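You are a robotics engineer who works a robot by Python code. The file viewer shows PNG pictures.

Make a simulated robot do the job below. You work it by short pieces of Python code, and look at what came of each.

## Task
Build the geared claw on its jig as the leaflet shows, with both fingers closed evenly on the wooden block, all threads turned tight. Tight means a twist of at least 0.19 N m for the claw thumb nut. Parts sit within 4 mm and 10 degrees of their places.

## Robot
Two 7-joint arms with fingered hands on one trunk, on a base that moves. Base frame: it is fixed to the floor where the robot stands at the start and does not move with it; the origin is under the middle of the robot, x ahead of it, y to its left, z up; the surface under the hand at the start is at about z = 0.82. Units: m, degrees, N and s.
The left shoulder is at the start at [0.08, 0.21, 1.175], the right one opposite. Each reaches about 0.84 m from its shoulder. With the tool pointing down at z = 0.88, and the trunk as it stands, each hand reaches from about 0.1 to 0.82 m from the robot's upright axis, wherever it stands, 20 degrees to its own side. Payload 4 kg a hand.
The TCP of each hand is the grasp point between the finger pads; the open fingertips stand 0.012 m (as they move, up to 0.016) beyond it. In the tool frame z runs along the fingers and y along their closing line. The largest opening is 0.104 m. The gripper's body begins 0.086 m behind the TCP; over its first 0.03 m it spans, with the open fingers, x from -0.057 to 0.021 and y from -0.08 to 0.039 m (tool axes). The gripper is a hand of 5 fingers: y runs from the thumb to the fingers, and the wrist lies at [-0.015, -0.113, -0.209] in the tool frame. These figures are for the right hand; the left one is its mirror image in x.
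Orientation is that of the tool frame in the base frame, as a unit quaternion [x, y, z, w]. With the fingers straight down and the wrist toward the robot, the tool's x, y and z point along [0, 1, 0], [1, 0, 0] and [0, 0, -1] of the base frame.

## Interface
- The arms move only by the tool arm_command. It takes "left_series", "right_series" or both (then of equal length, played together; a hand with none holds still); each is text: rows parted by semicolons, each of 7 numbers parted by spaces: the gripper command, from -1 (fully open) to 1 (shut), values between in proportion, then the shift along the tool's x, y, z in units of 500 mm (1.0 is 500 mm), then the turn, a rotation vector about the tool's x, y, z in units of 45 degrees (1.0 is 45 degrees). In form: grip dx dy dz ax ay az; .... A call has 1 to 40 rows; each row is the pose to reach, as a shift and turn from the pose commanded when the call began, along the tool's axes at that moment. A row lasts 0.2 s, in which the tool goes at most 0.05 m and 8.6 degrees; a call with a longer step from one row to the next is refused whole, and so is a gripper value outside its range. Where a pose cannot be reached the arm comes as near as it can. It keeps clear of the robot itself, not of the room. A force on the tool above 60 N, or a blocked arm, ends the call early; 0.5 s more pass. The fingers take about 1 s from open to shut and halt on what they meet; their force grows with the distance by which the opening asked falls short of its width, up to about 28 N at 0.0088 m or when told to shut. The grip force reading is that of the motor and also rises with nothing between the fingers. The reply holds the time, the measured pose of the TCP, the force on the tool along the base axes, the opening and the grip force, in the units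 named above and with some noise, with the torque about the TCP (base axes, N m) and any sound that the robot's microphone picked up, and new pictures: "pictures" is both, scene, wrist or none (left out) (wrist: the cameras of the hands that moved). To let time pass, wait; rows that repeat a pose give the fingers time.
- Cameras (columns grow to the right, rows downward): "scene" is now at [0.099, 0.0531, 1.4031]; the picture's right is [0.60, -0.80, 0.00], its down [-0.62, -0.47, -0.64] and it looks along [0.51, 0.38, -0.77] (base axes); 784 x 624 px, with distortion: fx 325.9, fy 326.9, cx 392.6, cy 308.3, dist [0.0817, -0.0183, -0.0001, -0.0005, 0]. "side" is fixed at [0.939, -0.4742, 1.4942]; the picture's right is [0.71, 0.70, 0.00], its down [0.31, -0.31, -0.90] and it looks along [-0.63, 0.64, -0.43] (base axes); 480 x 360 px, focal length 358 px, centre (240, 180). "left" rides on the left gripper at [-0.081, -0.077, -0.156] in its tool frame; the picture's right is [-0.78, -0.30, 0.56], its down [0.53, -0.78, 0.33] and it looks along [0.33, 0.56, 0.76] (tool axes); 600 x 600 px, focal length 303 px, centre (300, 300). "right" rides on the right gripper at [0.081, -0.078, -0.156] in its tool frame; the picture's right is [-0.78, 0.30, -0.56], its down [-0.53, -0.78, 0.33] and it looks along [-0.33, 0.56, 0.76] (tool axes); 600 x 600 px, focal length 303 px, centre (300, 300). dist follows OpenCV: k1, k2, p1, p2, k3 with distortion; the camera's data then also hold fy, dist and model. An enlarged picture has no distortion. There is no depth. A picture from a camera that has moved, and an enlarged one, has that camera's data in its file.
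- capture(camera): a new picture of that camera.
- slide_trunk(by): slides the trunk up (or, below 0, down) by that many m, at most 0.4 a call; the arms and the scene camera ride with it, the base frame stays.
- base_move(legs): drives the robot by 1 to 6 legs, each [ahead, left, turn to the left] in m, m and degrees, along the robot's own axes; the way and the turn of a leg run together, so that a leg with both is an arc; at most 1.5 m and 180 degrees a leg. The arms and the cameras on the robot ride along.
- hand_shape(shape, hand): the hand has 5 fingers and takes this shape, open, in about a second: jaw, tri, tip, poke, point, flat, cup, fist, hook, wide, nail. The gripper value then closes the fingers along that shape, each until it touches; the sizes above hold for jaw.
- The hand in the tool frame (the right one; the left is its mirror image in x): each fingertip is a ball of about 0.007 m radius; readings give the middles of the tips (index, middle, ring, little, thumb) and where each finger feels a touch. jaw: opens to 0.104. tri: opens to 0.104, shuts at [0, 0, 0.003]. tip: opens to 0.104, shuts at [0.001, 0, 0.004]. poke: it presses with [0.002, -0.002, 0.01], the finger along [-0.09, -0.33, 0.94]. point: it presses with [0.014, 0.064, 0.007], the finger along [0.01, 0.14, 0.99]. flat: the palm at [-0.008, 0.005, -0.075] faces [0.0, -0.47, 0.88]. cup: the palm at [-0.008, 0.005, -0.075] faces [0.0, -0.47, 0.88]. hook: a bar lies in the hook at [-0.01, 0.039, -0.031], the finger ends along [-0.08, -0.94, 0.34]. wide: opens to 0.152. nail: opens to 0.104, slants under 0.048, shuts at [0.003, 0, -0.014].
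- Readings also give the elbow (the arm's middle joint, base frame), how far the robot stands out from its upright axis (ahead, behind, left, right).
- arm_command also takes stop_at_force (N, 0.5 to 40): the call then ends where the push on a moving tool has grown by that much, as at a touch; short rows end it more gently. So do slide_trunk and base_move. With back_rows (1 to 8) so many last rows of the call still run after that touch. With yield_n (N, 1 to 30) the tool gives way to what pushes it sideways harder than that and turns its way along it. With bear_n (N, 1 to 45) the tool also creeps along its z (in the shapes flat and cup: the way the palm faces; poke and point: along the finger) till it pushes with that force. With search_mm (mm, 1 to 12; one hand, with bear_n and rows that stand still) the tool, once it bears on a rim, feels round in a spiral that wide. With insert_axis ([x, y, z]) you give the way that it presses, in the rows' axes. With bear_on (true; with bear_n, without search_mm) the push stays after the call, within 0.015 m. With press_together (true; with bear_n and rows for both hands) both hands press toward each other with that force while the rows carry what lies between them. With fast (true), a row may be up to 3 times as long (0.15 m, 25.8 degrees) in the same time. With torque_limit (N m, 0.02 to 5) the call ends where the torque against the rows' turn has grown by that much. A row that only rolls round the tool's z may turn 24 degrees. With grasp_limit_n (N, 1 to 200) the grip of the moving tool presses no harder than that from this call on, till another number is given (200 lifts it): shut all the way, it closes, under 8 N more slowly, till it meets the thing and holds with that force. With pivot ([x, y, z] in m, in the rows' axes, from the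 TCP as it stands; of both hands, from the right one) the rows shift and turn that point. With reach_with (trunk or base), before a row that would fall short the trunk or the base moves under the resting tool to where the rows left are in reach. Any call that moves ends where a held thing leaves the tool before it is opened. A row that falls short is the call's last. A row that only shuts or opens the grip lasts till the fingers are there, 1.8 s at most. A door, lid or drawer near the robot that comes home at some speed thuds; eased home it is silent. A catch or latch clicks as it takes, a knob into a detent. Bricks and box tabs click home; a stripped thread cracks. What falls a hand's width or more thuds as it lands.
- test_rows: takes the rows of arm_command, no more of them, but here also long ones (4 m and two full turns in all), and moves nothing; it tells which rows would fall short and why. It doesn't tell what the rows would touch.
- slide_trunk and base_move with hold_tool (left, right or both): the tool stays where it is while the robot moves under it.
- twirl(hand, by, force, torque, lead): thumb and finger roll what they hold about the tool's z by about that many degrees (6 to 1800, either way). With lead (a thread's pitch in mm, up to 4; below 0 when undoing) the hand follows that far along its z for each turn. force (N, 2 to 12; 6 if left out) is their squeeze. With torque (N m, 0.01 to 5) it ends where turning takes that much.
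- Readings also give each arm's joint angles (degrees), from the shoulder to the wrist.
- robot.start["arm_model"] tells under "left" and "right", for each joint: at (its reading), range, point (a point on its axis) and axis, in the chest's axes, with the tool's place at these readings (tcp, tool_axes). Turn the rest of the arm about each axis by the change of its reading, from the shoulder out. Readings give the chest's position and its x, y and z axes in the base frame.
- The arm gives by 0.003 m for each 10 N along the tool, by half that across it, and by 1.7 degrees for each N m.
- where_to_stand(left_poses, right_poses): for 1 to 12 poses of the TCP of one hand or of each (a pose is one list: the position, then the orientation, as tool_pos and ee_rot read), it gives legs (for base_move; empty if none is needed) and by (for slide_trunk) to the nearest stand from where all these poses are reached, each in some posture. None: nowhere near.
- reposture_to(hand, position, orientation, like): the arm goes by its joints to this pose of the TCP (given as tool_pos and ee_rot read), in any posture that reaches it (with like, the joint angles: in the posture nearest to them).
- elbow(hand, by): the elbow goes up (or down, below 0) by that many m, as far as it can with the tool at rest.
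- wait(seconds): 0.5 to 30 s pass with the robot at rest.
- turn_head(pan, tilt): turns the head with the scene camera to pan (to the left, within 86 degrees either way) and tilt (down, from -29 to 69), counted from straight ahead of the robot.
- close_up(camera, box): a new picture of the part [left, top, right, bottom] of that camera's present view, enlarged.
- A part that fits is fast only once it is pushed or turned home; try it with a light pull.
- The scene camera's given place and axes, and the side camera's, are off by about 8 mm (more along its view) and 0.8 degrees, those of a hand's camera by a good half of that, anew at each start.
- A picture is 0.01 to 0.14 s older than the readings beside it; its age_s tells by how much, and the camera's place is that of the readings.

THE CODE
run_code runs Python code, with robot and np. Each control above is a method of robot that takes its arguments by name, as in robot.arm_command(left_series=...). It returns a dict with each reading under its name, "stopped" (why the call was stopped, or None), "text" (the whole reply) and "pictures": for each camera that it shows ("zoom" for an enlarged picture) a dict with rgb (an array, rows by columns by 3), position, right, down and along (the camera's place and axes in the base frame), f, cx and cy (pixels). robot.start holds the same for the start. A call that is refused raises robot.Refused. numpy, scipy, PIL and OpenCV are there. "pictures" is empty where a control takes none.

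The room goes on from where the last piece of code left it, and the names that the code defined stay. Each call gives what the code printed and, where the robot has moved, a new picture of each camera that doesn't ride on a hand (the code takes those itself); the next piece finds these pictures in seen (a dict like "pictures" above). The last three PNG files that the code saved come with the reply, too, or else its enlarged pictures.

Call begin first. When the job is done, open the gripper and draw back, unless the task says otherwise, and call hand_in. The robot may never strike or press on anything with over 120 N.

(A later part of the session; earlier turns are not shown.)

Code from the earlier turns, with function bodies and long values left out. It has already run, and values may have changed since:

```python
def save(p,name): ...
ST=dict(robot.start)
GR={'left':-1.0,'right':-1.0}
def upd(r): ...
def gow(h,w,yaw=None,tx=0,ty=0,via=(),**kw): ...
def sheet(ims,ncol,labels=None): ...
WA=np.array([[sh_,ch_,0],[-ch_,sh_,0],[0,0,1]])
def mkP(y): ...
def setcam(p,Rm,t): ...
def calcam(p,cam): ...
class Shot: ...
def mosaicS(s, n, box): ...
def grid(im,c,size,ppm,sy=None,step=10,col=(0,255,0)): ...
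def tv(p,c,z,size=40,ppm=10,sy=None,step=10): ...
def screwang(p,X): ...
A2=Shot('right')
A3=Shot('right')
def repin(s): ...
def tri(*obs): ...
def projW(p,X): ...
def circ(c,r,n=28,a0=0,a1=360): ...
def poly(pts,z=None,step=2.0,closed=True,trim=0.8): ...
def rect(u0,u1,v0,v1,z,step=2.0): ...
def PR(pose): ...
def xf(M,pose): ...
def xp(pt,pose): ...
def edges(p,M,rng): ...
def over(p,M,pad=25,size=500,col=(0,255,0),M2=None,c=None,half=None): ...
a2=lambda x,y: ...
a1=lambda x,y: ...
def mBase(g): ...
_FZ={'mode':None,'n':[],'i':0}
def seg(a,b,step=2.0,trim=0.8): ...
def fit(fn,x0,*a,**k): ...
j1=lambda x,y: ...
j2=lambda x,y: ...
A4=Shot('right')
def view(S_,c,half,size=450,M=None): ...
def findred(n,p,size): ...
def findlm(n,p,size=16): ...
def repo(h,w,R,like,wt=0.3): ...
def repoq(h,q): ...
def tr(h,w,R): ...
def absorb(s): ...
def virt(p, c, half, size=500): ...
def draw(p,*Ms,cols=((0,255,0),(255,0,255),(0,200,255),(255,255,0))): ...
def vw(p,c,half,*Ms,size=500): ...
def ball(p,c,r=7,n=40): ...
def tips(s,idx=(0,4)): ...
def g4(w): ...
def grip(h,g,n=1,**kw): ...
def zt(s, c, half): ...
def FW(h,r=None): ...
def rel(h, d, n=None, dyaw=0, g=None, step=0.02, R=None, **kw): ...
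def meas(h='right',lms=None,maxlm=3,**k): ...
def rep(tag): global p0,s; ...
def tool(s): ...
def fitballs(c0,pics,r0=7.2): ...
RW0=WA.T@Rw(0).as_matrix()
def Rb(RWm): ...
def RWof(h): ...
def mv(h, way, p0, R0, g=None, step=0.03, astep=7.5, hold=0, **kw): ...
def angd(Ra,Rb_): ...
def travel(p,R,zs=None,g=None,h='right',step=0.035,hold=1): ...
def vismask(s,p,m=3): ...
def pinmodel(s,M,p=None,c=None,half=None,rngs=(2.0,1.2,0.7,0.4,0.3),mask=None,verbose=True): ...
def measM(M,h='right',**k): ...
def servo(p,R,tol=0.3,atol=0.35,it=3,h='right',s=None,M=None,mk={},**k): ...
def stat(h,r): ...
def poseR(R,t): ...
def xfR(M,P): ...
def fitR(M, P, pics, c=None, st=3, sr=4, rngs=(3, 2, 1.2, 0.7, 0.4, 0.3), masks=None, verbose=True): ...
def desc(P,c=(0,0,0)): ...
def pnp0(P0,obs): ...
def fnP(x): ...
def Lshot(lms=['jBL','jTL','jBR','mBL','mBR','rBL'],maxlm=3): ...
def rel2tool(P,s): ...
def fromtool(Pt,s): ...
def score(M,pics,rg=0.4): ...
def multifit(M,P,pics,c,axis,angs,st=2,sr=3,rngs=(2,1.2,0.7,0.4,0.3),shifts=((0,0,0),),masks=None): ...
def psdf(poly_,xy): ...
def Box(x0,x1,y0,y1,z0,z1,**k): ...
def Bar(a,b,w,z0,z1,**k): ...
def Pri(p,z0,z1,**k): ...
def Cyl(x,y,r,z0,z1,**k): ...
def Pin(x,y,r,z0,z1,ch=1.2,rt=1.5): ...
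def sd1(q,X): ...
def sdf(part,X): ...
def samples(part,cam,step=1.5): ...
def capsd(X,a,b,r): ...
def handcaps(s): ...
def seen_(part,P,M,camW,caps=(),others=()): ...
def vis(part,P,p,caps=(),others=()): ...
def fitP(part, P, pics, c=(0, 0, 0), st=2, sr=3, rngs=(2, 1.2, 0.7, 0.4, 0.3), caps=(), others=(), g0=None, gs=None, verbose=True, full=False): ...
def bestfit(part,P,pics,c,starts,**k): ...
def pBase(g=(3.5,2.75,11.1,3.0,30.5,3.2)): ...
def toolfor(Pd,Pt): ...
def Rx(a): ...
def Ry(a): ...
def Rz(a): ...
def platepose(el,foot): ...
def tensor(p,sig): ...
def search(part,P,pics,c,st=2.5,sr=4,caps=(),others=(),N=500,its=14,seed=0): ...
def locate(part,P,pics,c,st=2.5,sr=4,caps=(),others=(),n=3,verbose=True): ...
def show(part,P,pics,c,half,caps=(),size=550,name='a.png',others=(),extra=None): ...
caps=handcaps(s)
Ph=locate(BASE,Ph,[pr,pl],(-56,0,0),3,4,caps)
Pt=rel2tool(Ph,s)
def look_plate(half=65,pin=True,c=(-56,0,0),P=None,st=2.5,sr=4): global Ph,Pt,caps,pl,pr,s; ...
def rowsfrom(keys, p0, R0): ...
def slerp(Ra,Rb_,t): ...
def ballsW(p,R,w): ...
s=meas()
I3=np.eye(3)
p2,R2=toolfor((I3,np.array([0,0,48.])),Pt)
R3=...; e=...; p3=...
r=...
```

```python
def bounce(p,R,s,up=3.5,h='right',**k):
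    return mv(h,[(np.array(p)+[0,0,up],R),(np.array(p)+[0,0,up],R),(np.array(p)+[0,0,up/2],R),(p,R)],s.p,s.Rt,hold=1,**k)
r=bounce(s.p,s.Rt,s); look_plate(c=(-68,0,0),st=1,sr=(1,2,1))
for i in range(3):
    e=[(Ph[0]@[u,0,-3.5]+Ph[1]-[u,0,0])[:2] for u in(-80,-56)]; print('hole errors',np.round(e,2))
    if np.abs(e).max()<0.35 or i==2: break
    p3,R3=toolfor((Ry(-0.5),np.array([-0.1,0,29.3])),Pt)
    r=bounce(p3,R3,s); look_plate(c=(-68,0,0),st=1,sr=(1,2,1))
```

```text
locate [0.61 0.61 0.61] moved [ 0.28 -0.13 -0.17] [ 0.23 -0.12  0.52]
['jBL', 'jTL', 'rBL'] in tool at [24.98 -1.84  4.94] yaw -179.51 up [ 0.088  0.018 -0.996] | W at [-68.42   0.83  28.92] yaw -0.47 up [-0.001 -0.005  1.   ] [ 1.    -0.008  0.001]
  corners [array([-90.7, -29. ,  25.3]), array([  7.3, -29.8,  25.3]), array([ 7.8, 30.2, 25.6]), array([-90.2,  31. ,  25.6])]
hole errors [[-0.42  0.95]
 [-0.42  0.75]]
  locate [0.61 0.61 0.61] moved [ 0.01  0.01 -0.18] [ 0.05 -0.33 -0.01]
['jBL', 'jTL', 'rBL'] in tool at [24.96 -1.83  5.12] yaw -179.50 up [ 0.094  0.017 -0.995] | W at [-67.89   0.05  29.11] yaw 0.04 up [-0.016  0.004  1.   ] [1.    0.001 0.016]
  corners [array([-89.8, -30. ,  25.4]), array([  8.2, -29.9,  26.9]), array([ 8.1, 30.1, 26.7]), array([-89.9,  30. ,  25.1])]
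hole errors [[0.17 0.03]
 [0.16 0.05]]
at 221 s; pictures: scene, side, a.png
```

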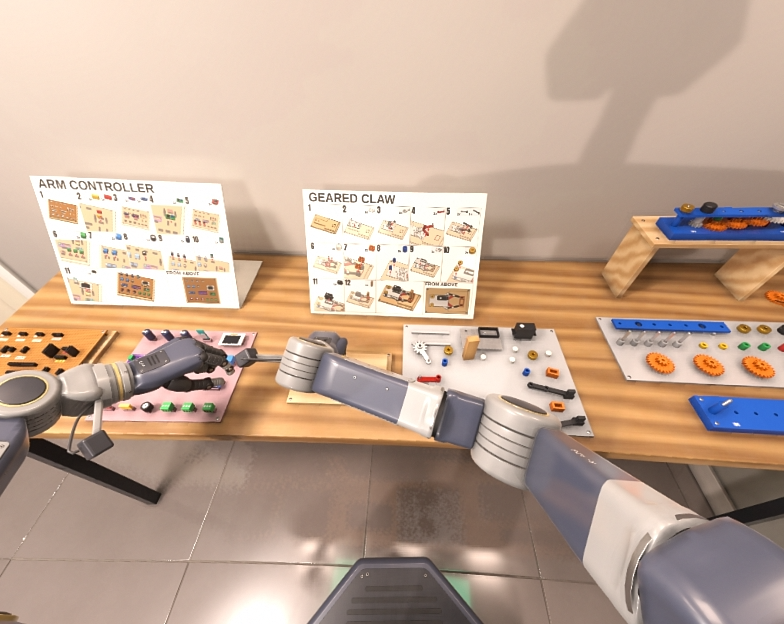

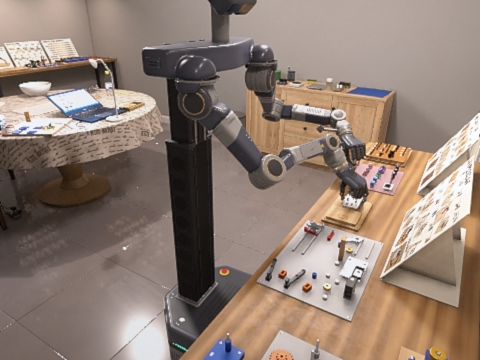

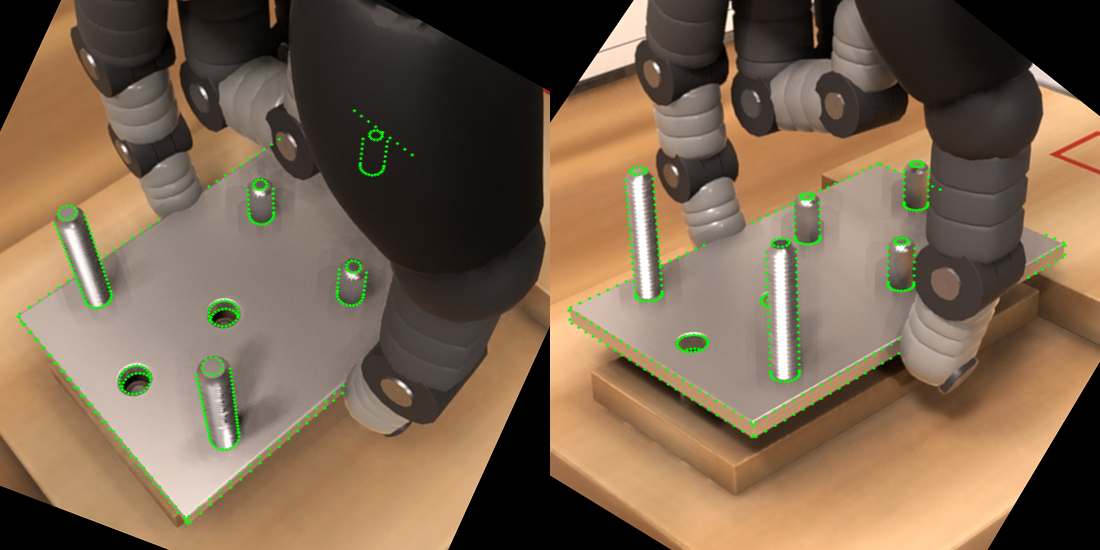

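```python
r=mv('right',[(s.p+[-0.2,0,-10],s.Rt)],s.p,s.Rt,step=0.0015,hold=2,stop_at_force=2.5); stat('right',r)
look_plate(c=(-68,0,0),st=1.5,sr=(1,3,1))
```

```text
F [-0.  -0.2 -0.8] T [-0.02  0.   -0.02] open 0.0553 gf 4.5 touch [(0, [-1.6, 28.3, 3.7]), (4, [-1.0, -31.2, 3.0])] z [-42.7   2.7  21. ] 
  locate [0.54 0.54 0.54] moved [0.28 0.2  0.47] [-0.03  0.78  0.02]
['jTL', 'rBL', 'jBR'] in tool at [24.72 -1.63  4.63] yaw -179.52 up [ 0.081  0.017 -0.997] | W at [-68.2   -0.18  19.  ] yaw 0.05 up [-0.003  0.004  1.   ] [1.    0.001 0.003]
  corners [array([-90.2, -30.2,  15.5]), array([  7.8, -30.1,  15.8]), array([ 7.8, 29.9, 15.6]), array([-90.2,  29.8,  15.3])]
at 223 s; pictures: scene, side, a.png
```

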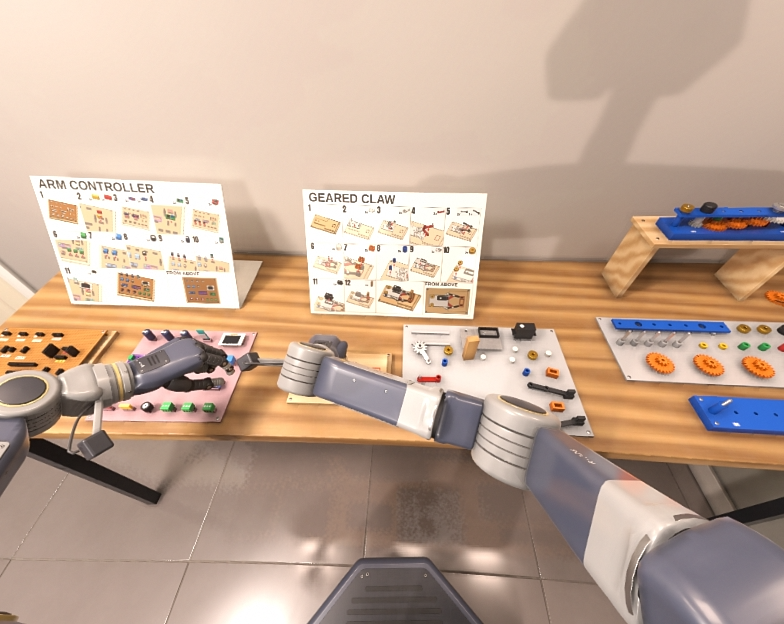

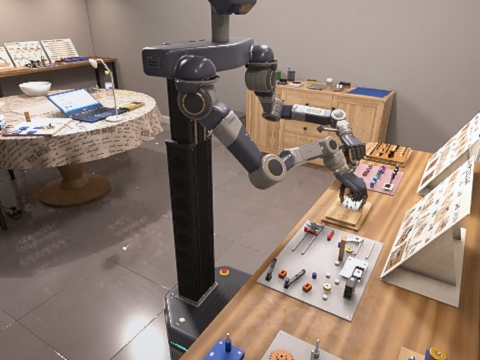

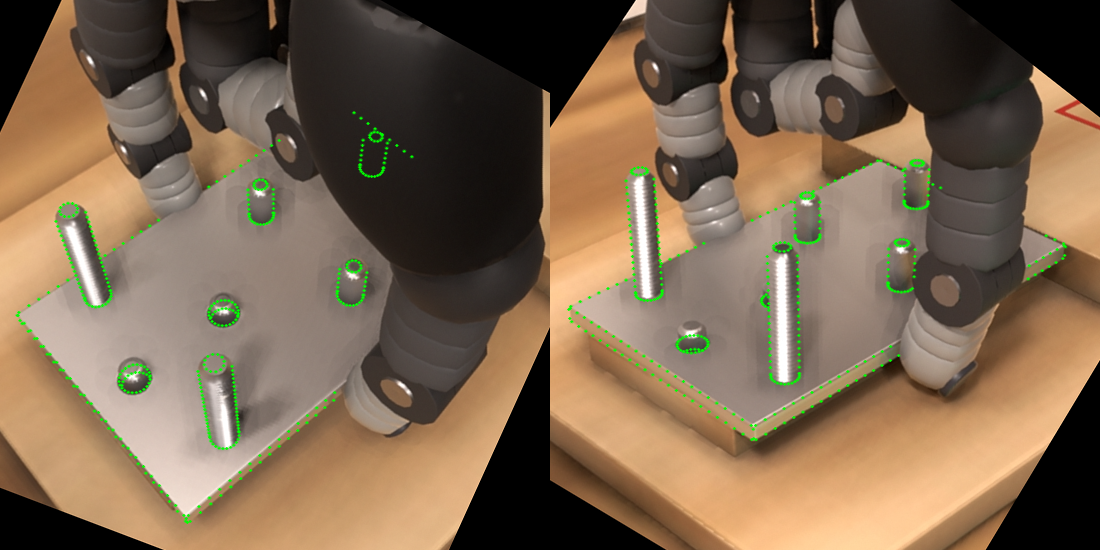

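```python
r=grip('right',g4(70),4); stat('right',r)
r=mv('right',[(s.p+[0,0,45],s.Rt),(np.array([-45,0,66.]),RW0)],s.p,s.Rt); r=grip('right',g4(2),4)
look_plate(P=(I3,np.array([0,0,19.])),c=(-41,0,0),st=0.5,sr=0.5)
r=mv('right',[(np.array([-45,0,36.]),RW0)],s.p,s.Rt,stop_at_force=3); stat('right',r)
r=grip('right',GR['right'],8,bear_n=8); stat('right',r)
r=rel('right',[0,0,40]); r=rel('right',[45,-10,20],g=g4(30),hold=1)
look_plate(P=(I3,np.array([0,0,19.])),c=(-41,0,0),st=0.5,sr=0.5); PBASE=Ph
```

```text
F [-0.1  0.1  0. ] T [ 0.01  0.01 -0.03] open 0.0705 gf 0.1 touch [] z [-42.6   2.5  21.2] 
  locate [0.62 0.62 0.62] moved [-0.21 -0.15  0.08] [-0.19 -0.13  0.05]
['jBL', 'jTL', 'rBR'] in tool at [-3.52 -0.83 46.33] yaw 179.66 up [ 0.001  0.005 -1.   ] | W at [-41.21  -0.15  19.08] yaw 0.05 up [-0.002  0.003  1.   ] [1.    0.001 0.002]
  corners [array([-90.2, -30.2,  15.6]), array([  7.8, -30.1,  15.8]), array([ 7.8, 29.9, 15.6]), array([-90.2,  29.8,  15.4])]
  F [ 0.5 -0.1  0.5] T [ 0.05 -0.01 -0.02] open 0.0002 gf 5.2 touch [] z [-47.1  -0.1  35.6] 
  F [ 0.5 -1.4  6.3] T [-0.08  0.02  0.04] open 0.0002 gf 4.4 touch [(4, [0.7, -5.2, 9.3])] z [-46.9   0.1  32. ] 
  locate [0.64 0.64 0.64] moved [-0.25 -0.19  0.13] [-0.24 -0.11  0.1 ]
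['jTL', 'jBR', 'mBL'] in tool at [40.92  9.23 69.03] yaw -179.85 up [ 0.     0.007 -1.   ] | W at [-41.25  -0.19  19.13] yaw 0.10 up [-0.002  0.004  1.   ] [1.    0.002 0.002]
  corners [array([-90.2, -30.3,  15.7]), array([  7.8, -30.1,  15.8]), array([ 7.7, 29.9, 15.6]), array([-90.3,  29.7,  15.4])]
at 235 s; pictures: scene, side, a.png
```

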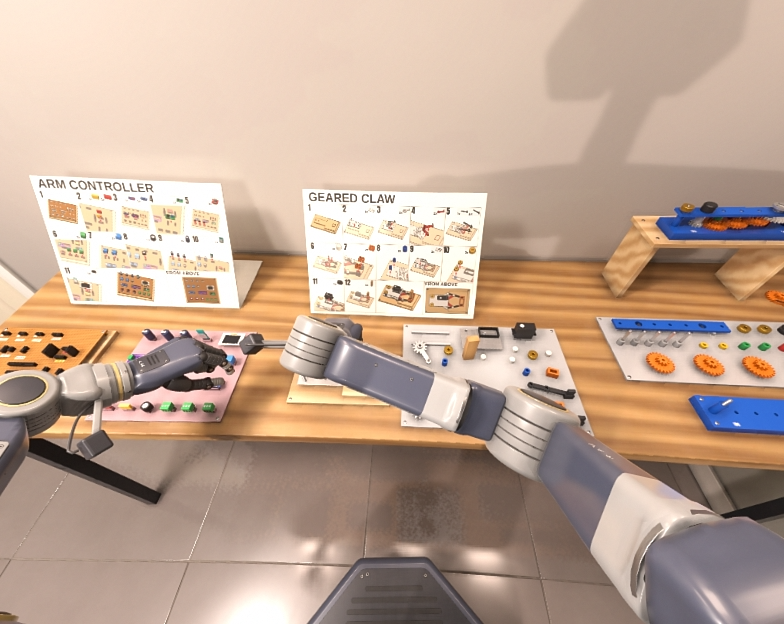

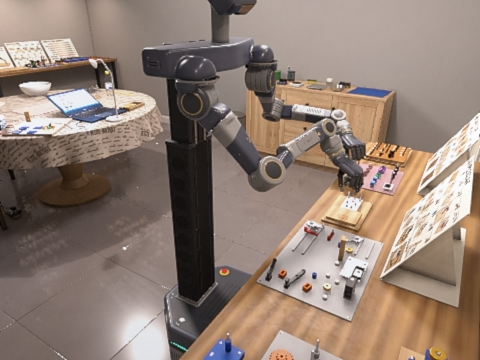

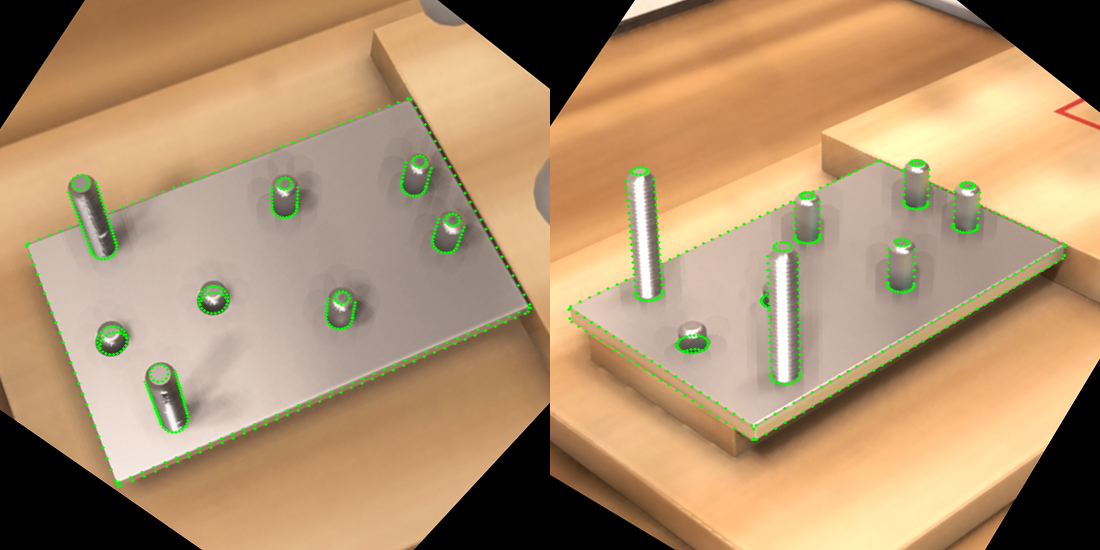

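```python
def gearpoly(ph,rt=17.5,rr=11.9,w0=1.9,w1=1.7,w2=0.8):
    o=[]
    for k in range(12):
        a=np.radians(ph+30*k); e=np.array([np.cos(a),np.sin(a)]); n=np.array([-e[1],e[0]])
        o+=[e*rr-n*w0,e*15-n*w1,e*rt-n*w2,e*rt+n*w2,e*15+n*w1,e*rr+n*w0]
    return np.array(o)
def pGear(g):
    t,rh,hh,ri,aw,re,rp,hp,ph,rt,rr,w0,w1,w2=g
    return [Pri(gearpoly(ph,rt,rr,w0,w1,w2),0,t,side=False,bot=False,step=1.5,trim=0.5),Cyl(0,0,rh,t,hh),Cyl(0,0,ri,0,hh,neg=True,bot=False),Bar((8,0),(40,0),aw,0,t,side=False),Cyl(40,0,re,0,t)]+Pin(40,0,rp,t,hp,1.0,1.2)
def pLink(g):
    t,rh,hh,ri,aw,re,rp,hp=g
    return [Cyl(0,0,rh,0,hh),Cyl(0,0,ri,0,hh,neg=True,bot=False),Bar((3,0),(40,0),aw,0,t,side=False),Cyl(40,0,re,0,t)]+Pin(40,0,rp,t,hp,1.0,1.2)
pics=[A.T(-1) for A in(A2,A3,A4)]
save(sheet([tv(p,(188,-58),16,90,6,80) for p in pics]+[tv(p,(188,45),12,90,6,130)[:780] for p in pics],3)[:1560],'a.png')
```

```text
at 235 s; pictures: a.png
```

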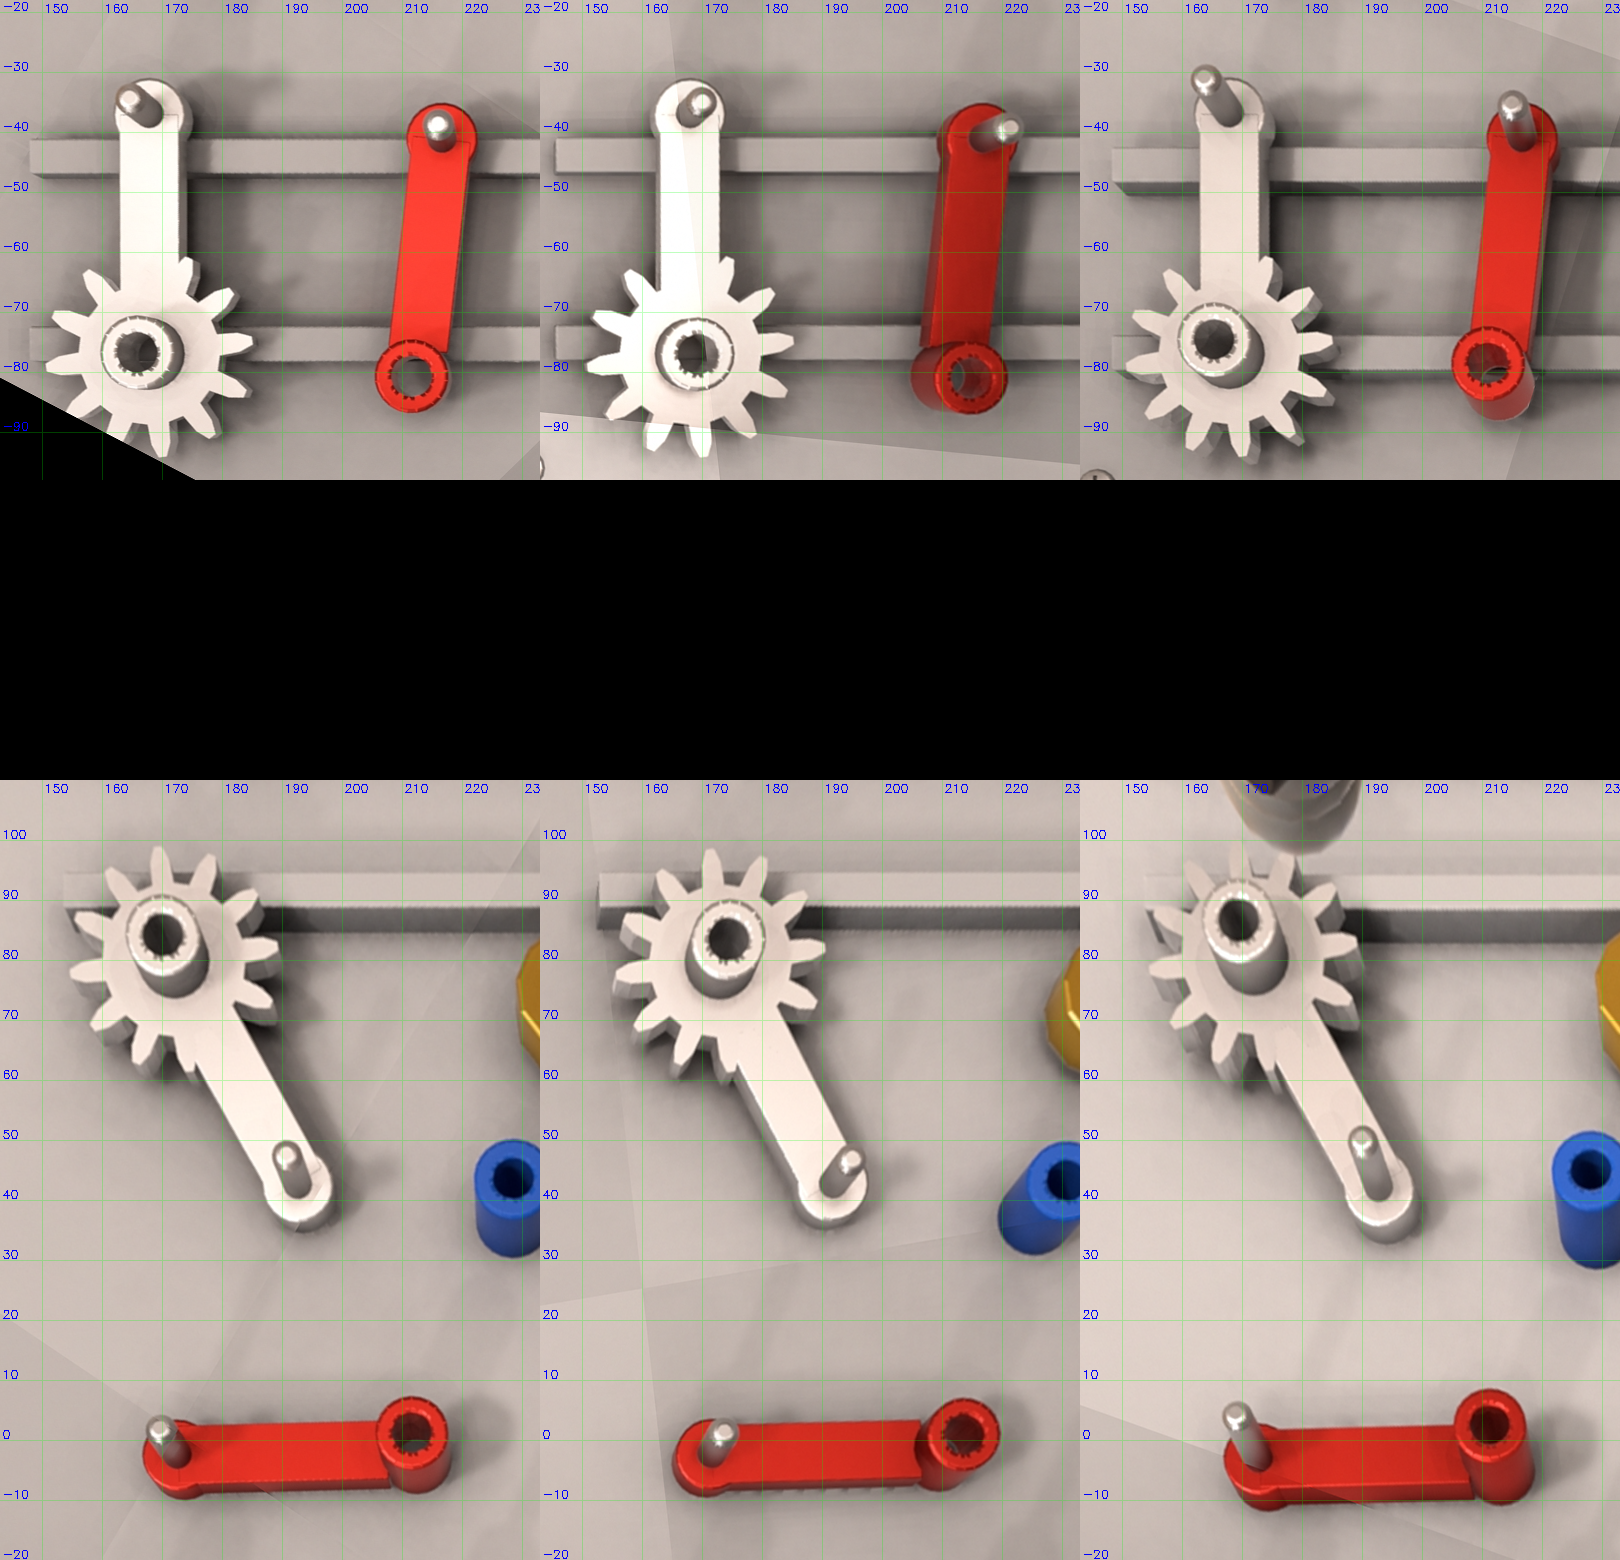

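```python
gG=[5.5,6,12,3.3,10,5.5,2.2,16.5,7.5,17.3,11.5,1.9,1.6,0.7]
PGA=locate(pGear(gG),(Rz(90),np.array([168,-77.3,10.3])),pics,(10,0,5),1,2)
PGA,gG,_=fitP(pGear,PGA,pics,(10,0,5),1,2,(1.2,0.8,0.5,0.35,0.3),g0=gG,gs=[0.7,0.5,1,0.4,0.4,0.4,0.3,1.5,1,0.4,0.5,0.3,0.3,0.3],full=True); print(desc(PGA))
GEAR=pGear(gG)
PGB=locate(GEAR,(Rz(-62)@Ry(6),np.array([172,80,8.])),pics,(10,0,5),2,4); print(desc(PGB))
gL=[5.5,6,12,3.3,10,5.5,2.2,16.5]
PLA=locate(pLink(gL),(Rz(84),np.array([212.5,-81,10.3])),pics,(20,0,5),1,2)
PLA,gL,_=fitP(pLink,PLA,pics,(20,0,5),1,2,(1.2,0.8,0.5,0.35,0.3),g0=gL,gs=[0.7,0.5,1,0.4,0.4,0.4,0.3,1.5],full=True); print(desc(PLA))
LINK=pLink(gL)
PLB=locate(LINK,(Rz(181),np.array([212,-1,3.6])),pics,(20,0,5),1,2); print(desc(PLB))
save(sheet([vw(pics[2],P[0]@[16,0,6]+P[1],36,vis(pa,P,pics[2]),size=400) for pa,P in((GEAR,PGA),(GEAR,PGB),(LINK,PLA),(LINK,PLB))],4),'a.png')
```

```text
locate [0.62 0.62 0.62] moved [0.01 0.28 0.63] [-0.3   0.    0.01]
Traceback (most recent call last):
  File "code63", line 4, in <module>
    PGA,gG,_=fitP(pGear,PGA,pics,(10,0,5),1,2,(1.2,0.8,0.5,0.35,0.3),g0=gG,gs=[0.7,0.5,1,0.4,0.4,0.4,0.3,1.5,1,0.4,0.5,0.3,0.3,0.3],full=True); print(desc(PGA))
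             ~~~~^^^^^^^^^^^^^^^^^^^^^^^^^^^^^^^^^^^^^^^^^^^^^^^^^^^^^^^^^^^^^^^^^^^^^^^^^^^^^^^^^^^^^^^^^^^^^^^^^^^^^^^^^^^^^^^^^^^^^^^^^^^^^
  File "code46", line 79, in fitP
    J=np.stack([(np.concatenate(rs(x+1e-3*np.eye(len(x))[k]))-r0)/1e-3 for k in fr],1); dx=np.zeros(len(fr))
                                ~~^^^^^^^^^^^^^^^^^^^^^^^^^^
  File "code46", line 76, in rs
    _FZ.update(mode='play',i=0); MM=[samples(gen(x[6:]),a)[k] for a,k in zip(cp,oks)]; _FZ['mode']=None
                                     ~~~~~~~~~~~~~~~~~~~~~^^^
IndexError: boolean index did not match indexed array along axis 0; size of axis is 434 but size of corresponding boolean axis is 422
at 235 s; pictures: none, as the robot has not moved
```

```python
_FZ['mode']=None
def Pin(x,y,r,z0,z1,ch=1.2,rt=1.5): return [Cyl(x,y,r,z0,z1-ch,top=False,n=14),Cyl(x,y,rt,z1-ch,z1,bot=False,side=False,n=12)]
PGA,gG,_=fitP(pGear,PGA,pics,(10,0,5),1,2,(1.2,0.8,0.5,0.35,0.3),g0=gG,gs=[0.7,0.5,1,0.4,0.4,0.4,0.3,1.5,1,0.4,0.5,0.3,0.3,0.3],full=True); print(desc(PGA))
GEAR=pGear(gG)
PGB=locate(GEAR,(Rz(-62)@Ry(6),np.array([172,80,8.])),pics,(10,0,5),2,4); print(desc(PGB))
gL=[5.5,6,12,3.3,10,5.5,2.2,16.5]
PLA=locate(pLink(gL),(Rz(84),np.array([212.5,-81,10.3])),pics,(20,0,5),1,2)
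PLA,gL,_=fitP(pLink,PLA,pics,(20,0,5),1,2,(1.2,0.8,0.5,0.35,0.3),g0=gL,gs=[0.7,0.5,1,0.4,0.4,0.4,0.3,1.5],full=True); print(desc(PLA))
LINK=pLink(gL)
PLB=locate(LINK,(Rz(181),np.array([212,-1,3.6])),pics,(20,0,5),1,2); print(desc(PLB))
save(sheet([vw(pics[2],P[0]@[16,0,6]+P[1],36,vis(pa,P,pics[2]),size=400) for pa,P in((GEAR,PGA),(GEAR,PGB),(LINK,PLA),(LINK,PLB))],4),'a.png')
```

```text
fitP [-0.01  0.   -0.27  0.12 -0.08 -0.  ] [ 5.74  5.93 13.75  3.23  9.86  5.59  2.4  17.92  7.5  17.32 11.64  1.84  1.63  0.7 ] score [0.73 0.77 0.77] [343, 350, 339]
at [168.   -77.03  10.69] yaw 90.01 up [-0.001  0.003  1.   ]
  locate [0.68 0.68 0.68] moved [ 0.64 -1.17  1.02] [ 2.45 -2.93  1.33]
at [172.62  78.88   9.16] yaw -60.26 up [ 0.001 -0.134  0.991]
  locate [0.55 0.55 0.55] moved [-0.17  0.16  0.53] [-0.99 -0.25 -0.5 ]
  fitP [ 0.01 -0.01 -0.09  1.03  0.12  0.  ] [ 5.34  5.94 13.29  3.29  9.92  5.9   2.49 18.13] score [0.72 0.79 0.76] [200, 205, 210]
at [212.18 -80.82  10.72] yaw 83.50 up [-0.002 -0.001  1.   ]
  locate [0.76 0.76 0.76] moved [-0.01  0.28  0.16] [-0.17  0.04  0.48]
at [211.98  -0.57   3.74] yaw -178.52 up [0.001 0.003 1.   ]
at 235 s; pictures: a.png
```

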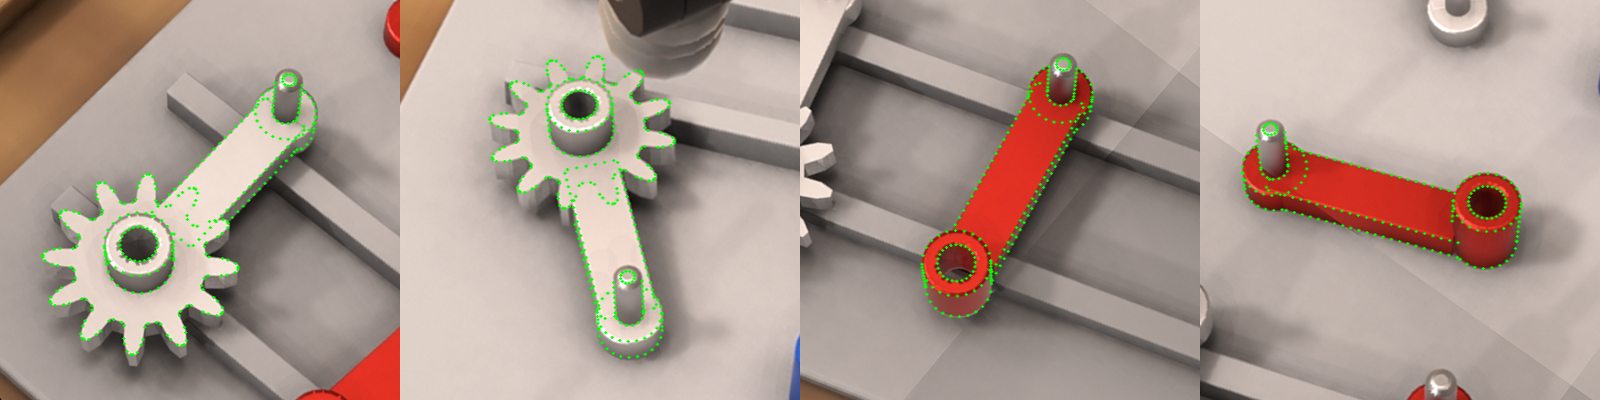

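```python
gow('right',[45,0,75],-45,fix=0)
r=upd(robot.hand_shape(shape='nail',hand='right')); GR['right']=-1
ims=[]
for w in(35,22,12):
    grip('right',g4(w),5,grasp_limit_n=200); s=meas(); L=Lshot(maxlm=2); f=ST['right_fingertips']; print(w,ST['right_opening'],f[0],f[4],f[1])
    T=tips(s); c=np.mean(T,0)+[0,0,6]; pl=zt(L,c,48); ims.append(vw(pl,c,45,ball(pl,T[0]),ball(pl,T[1]),np.array([s.p]),size=500))
save(sheet(ims,3),'a.png')
```

```text
right t=237 W [46.  -1.7 75.4] yaw -44.9 z [-0.005 -0.004 -1.   ] F [-0.1  0.2 -0.5] T [-0.01 -0.03  0.05] open 0.0307 gf 0.1 | stop: None
35 0.0349 [0.0018, 0.0253, -0.0143] [0.002, -0.0254, -0.0147] [-0.0086, -0.0033, -0.0471]
22 0.0222 [0.0013, 0.0183, -0.0143] [0.0022, -0.0187, -0.015] [-0.0089, -0.0038, -0.047]
12 0.0113 [0.0027, 0.0137, -0.0142] [0.0036, -0.0131, -0.0151] [-0.0089, -0.0038, -0.047]
at 244 s; pictures: scene, side, a.png
```

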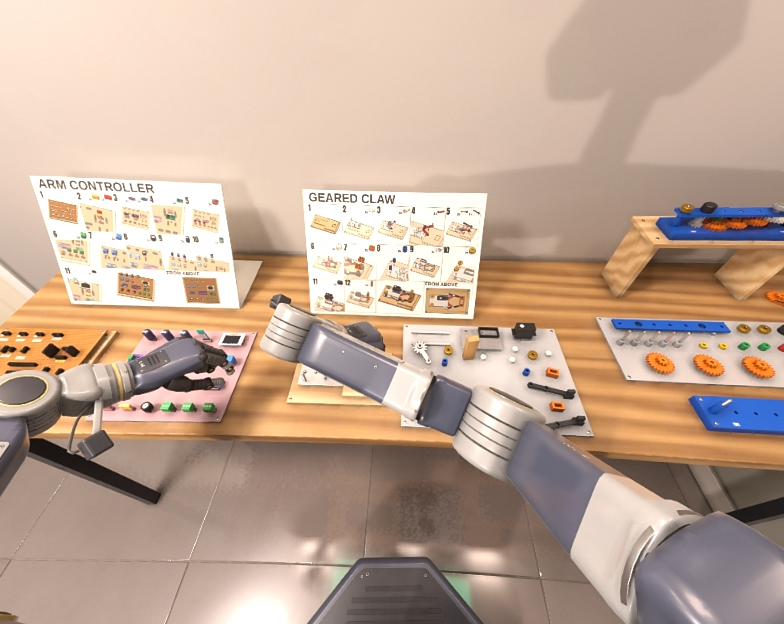

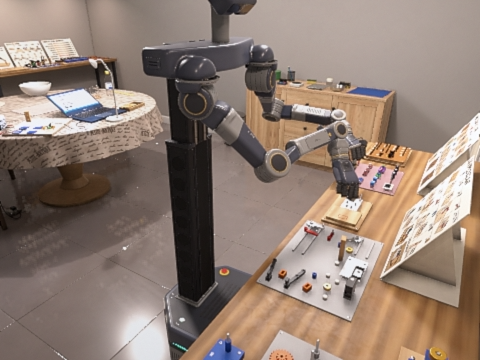

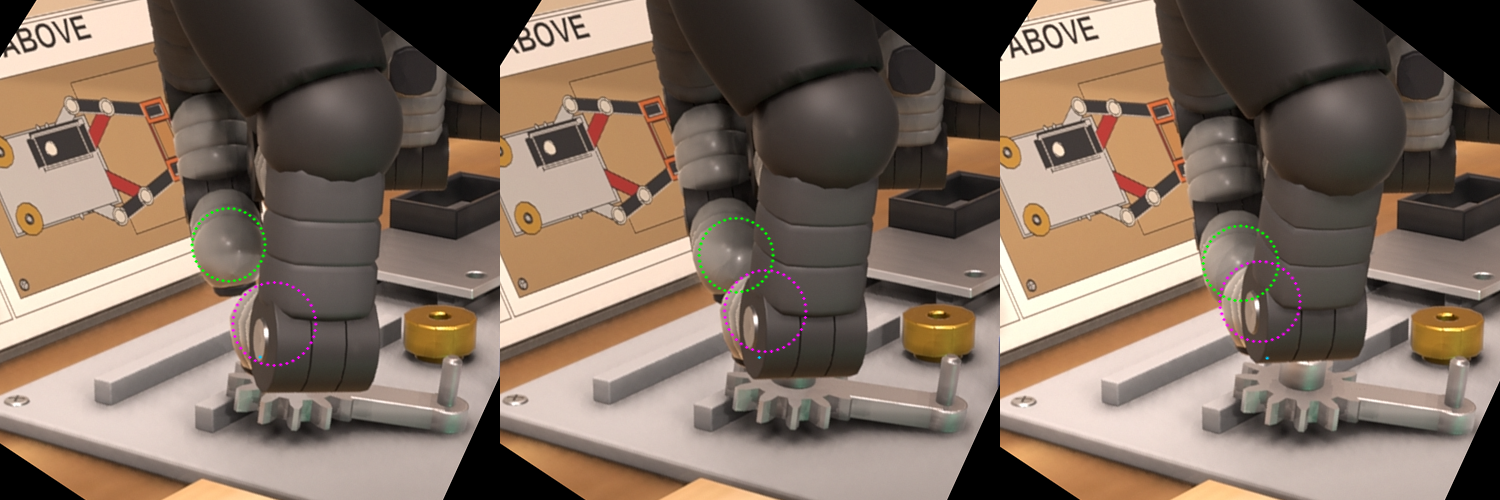

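```python
gow('right',[45,0,75],35,fix=0,grip=g4(22))
ims=[]
for w in(22,12):
    grip('right',g4(w),4); s=meas(); L=Lshot(maxlm=2); f=ST['right_fingertips']; print(w,ST['right_opening'],f[0],f[4],f[1])
    T=tips(s); c=np.mean(T,0)+[0,0,8]; pl=zt(L,c,48); 
    G=np.array([s.p+s.Rt@[2,y,z] for y in range(-40,41,10) for z in range(-40,1,10)])
    ims.append(vw(pl,c,45,ball(pl,T[0]),ball(pl,T[1]),G,size=600))
pr=zt(s,c,45); ims.append(vw(pr,c,45,size=600))
save(sheet(ims,3),'a.png')
```

```text
right t=246 W [43.3  0.3 74.9] yaw 34.6 z [ 0.001  0.004 -1.   ] F [ 1.  -0.1  0.1] T [-0.01 -0.01  0.  ] open 0.0216 gf 0.0 | stop: None
22 0.0216 [0.003, 0.0181, -0.0138] [0.0018, -0.0192, -0.0154] [-0.0089, -0.0038, -0.047]
12 0.0119 [0.0028, 0.0132, -0.0139] [0.0017, -0.0144, -0.0159] [-0.0089, -0.0038, -0.047]
at 249 s; pictures: scene, side, a.png
```

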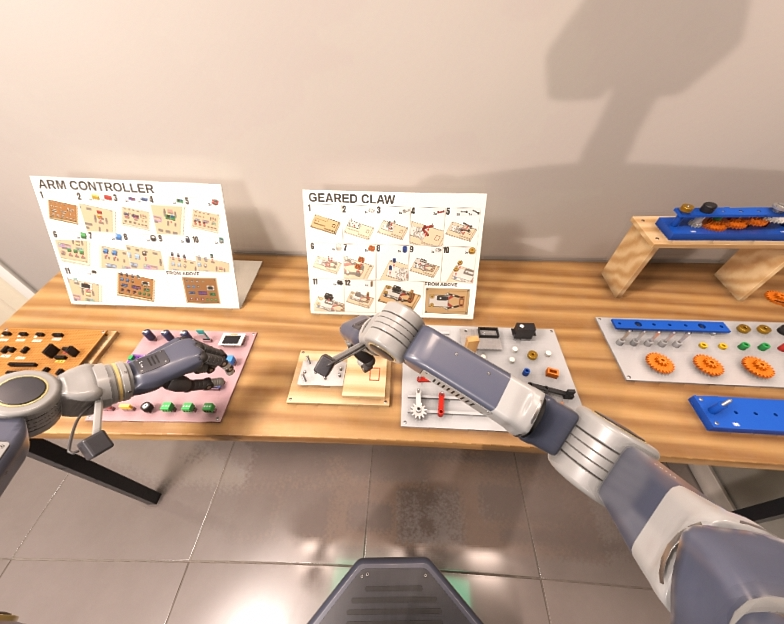

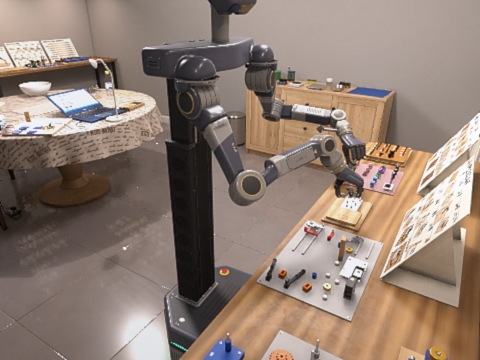

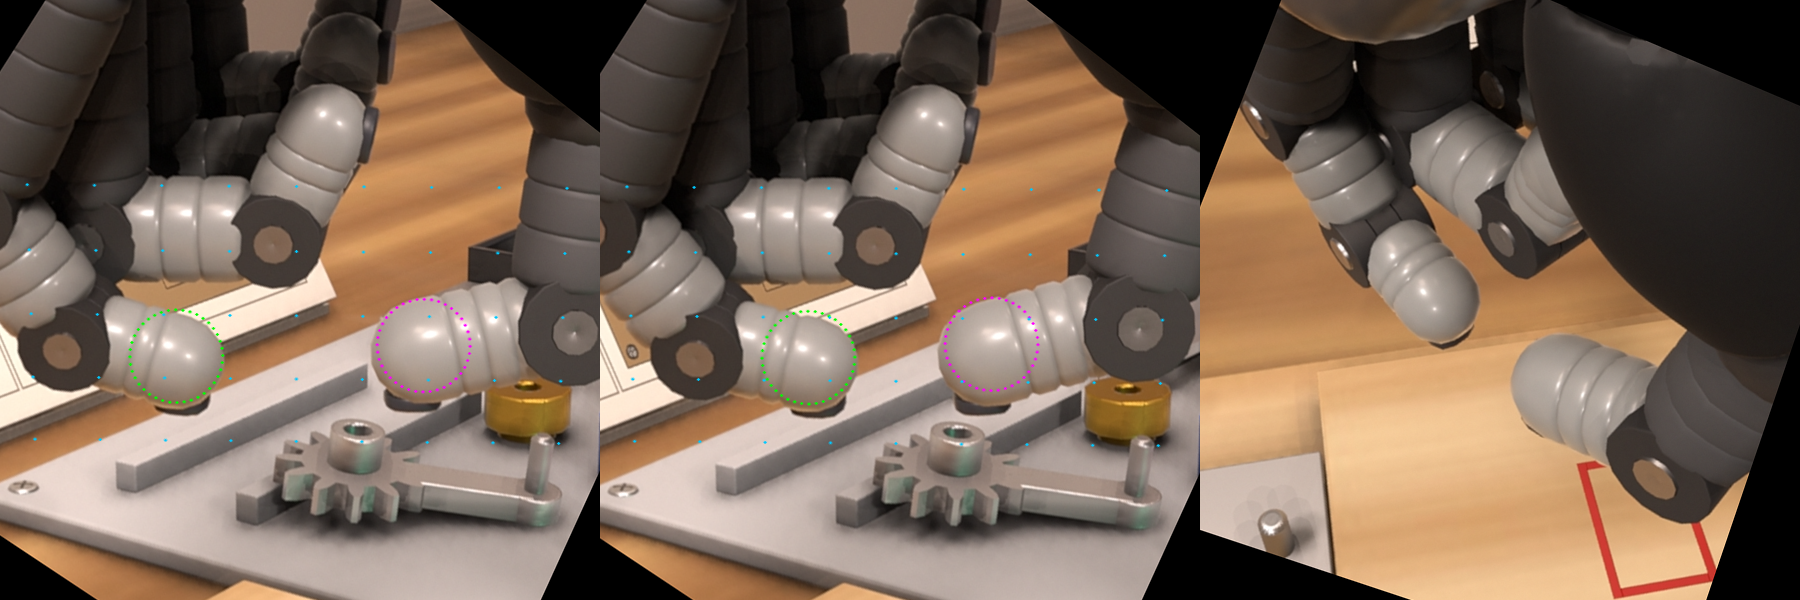

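```python
r=upd(robot.hand_shape(shape='tip',hand='right')); GR['right']=-1
def RY(yaw): return Rz(yaw)@RW0
def handcaps(s):
    f=np.array(ST['right_fingertips'])*1000+[0,0,0.8]; W=lambda v:s.p+s.Rt@np.array(v,float)
    i,t=f[0],f[4]
    if ST['right_shape']=='nail' and i[2]<-5:
        ik_=np.array([3,i[1]+17,i[2]-1]); tk=np.array([2,t[1]-23,t[2]-1])
        C=[(i,ik_,8),(ik_,ik_+[0,16,-20],9),(ik_+[0,16,-20],[3,25,-100],11),(t,tk,9),(tk,tk+[0,0,-30],11)]
    else:
        ik_=np.array([3,0.55*i[1]+28,-50]); tk=np.array([0,0.7*t[1]-22,-42])
        C=[(i,i+[0,6,-16],7.8),(i+[0,6,-16],ik_,9.5),(ik_,[3,25,-100],11),(t,t+[0,-5,-16],8.5),(t+[0,-5,-16],tk,10.5)]
    C+=[(tk+[0,0,-18],[-5,-45,-100],19),([-16,6,-36],[-16,35,-40],9),([-33,6,-45],[-33,32,-52],10),([-16,35,-45],[-16,25,-100],10),([-16,4,-38],[-12,-4,-50],9)]
    return [(W(a),W(b),r) for a,b,r in C]
def measP(part,P,c,half,maxlm=3,others=()):
    s=meas(maxlm=maxlm); cw=P[0]@np.array(c,float)+P[1]; p=zt(s,cw,half); n=len(s.ob)
    Q=fitP(part,P,[p],c,[0.7,0.4,0.25,0.25,0.25][n],0,(2,1.2,0.7,0.4,0.3),handcaps(s),others,verbose=False,full=True); d=Q[0][1]-P[1]
    print('  measP',[o[0] for o in s.ob],'part seen off by',d.round(2),'score %.2f'%Q[2])
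    s.t=s.t-WA@d/1000; s.p,s.Rt=s.tool(); s.pic=s.T(-1); s.score=Q[2]; return s
def hover(part,P,c,half,pg,Rg,w,up=22,zs=95,tol=0.5,others=(),showit=True):
    travel(np.array(pg)+[0,0,up],Rg,zs=zs,g=g4(w))
    for i in range(3):
        s=measP(part,P,c,half,others=others); d=pg+[0,0,up]-s.p; a=angd(Rg,s.Rt); print('  hover err',d.round(2),a.round(2))
        if np.linalg.norm(d[:2])<tol*3 and np.linalg.norm(a)<1: break
        bounce(pg+[0,0,up],Rg,s)
    if showit: save(vw(s.pic,P[0]@np.array(c,float)+P[1],half,vis(part,P,s.pic,handcaps(s),others),size=450),'a.png')
    return s
def sink(s,pg,Rg,f=3):
    r=mv('right',[(pg+[0,0,max(3,(s.p[2]-pg[2])*0.4)],Rg),(pg,Rg)],s.p,s.Rt,step=0.003,hold=2,stop_at_force=f); stat('right',r); return r
def pinch(lim):
    r=grip('right',1,1,grasp_limit_n=lim); r=grip('right',1,2); stat('right',r); return r
def look(part,P=None,c=(0,0,0),half=40,st=1.2,sr=2.5,others=(),cams=('right','left'),pts=(),size=500,showit=True,extra=None):
    global Pt,Ph,s,PICS,caps
    s=meas(); P=fromtool(Pt,s) if P is None else P; cw=P[0]@np.array(c,float)+P[1]; caps=handcaps(s); PICS=[]
    for cam in cams:
        S_=s if cam=='right' else Lshot() if cam=='left' else Shot('scene',maxlm=3,verbose=False,near=cw)
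        if S_.sees(cw,2) or cam=='right': PICS.append(zt(S_,cw,half))
    Ph=locate(part,P,PICS,c,st,sr,caps,others); Pt=rel2tool(Ph,s)
    print(' ',[o[0] for o in s.ob],'in tool',(Pt[0]@np.array(c,float)+Pt[1]).round(2),Pt[0][:,2].round(3),'| W',desc(Ph),*[(Ph[0]@np.array(q,float)+Ph[1]).round(2) for q in pts])
    if showit: show(part,Ph,PICS,c,half-2,caps,size=size,others=others,extra=extra)
    return Ph
dclose=PGB[0]@Rz(52.5)@[1,0,0]; print(dclose)
Rg=RY(np.degrees(np.arctan2(dclose[0],-dclose[1]))); Rg=Rg@Rx(-np.degrees(np.arcsin(dclose[2]))); print(Rg[:,1])
if Rg[2,1]*(-dclose[2])<0: Rg=Rg@Rx(2*np.degrees(np.arcsin(dclose[2]))); print(Rg[:,1])
gc=PGB[0]@[0,0,3.6]+PGB[1]; pg=gc-Rg@[0,-0.5,4.8]; print(gc,pg)
s=hover(GEAR,PGB,(12,0,6),38,pg,Rg,40)
```

```text
[ 0.9903 -0.1375 -0.0195]
[-0.9903  0.1375 -0.0195]
[-0.9903  0.1375  0.0195]
[172.6211  78.3946  12.7294] [172.2187  78.4504  17.5382]
right t=252 W [172.5  77.7  41.1] yaw 82.4 z [-0.017 -0.003 -1.   ] F [-0.1 -0.5  0.6] T [ 0.01 -0.01 -0.02] open 0.0398 gf 0.1 | stop: None
  measP ['jBR', 'jTR', 'rBR'] part seen off by [-0.09 -0.05  0.  ] score 0.07
  hover err [ 0.22  0.33 -0.84] [ 0.35  0.03 -0.34]
at 252 s; pictures: scene, side, a.png
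```

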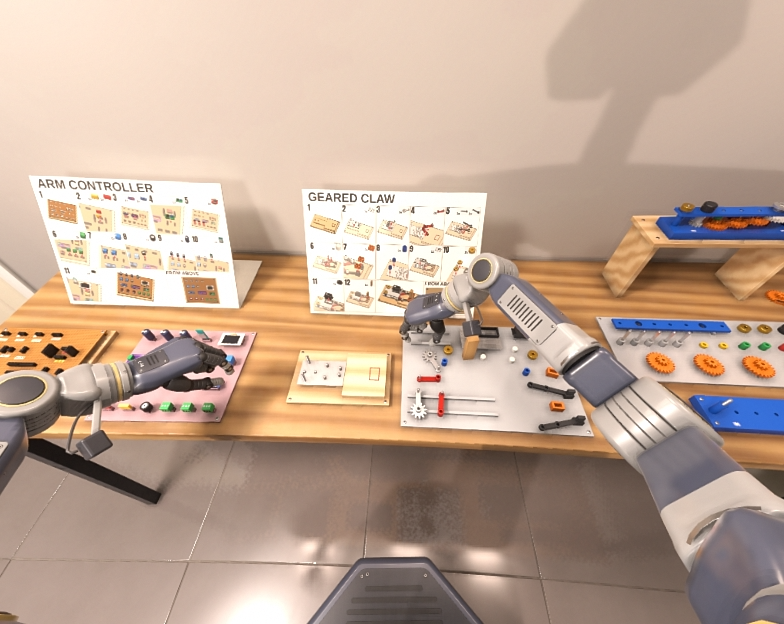

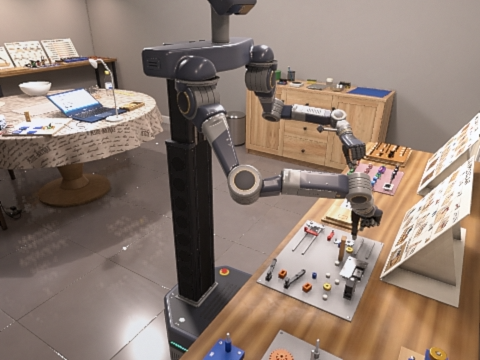

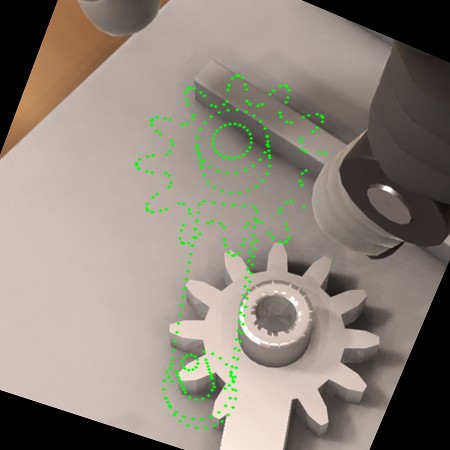

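```python
print(r['text'][:0], [k for k in ST if 'sound' in k or 'hear' in k or 'mic' in k])
L=Lshot(); p1=zt(L,(185,55,12),70)
Hs=Shot('scene',maxlm=3,verbose=False,near=(180,50,0)); p2=zt(Hs,(185,45,12),75)
p3=zt(s,(185,45,12),60)
save(sheet([vw(pl,(180,70,12),60,vis(GEAR,PGB,pl),size=450),vw(p1,(185,55,12),65,vis(GEAR,PGB,p1),size=450),tv(p2,(190,40),9,130,3.46),tv(p3,(190,40),9,130,3.46)],4),'a.png')
```

```text
[]
at 252 s; pictures: a.png
```

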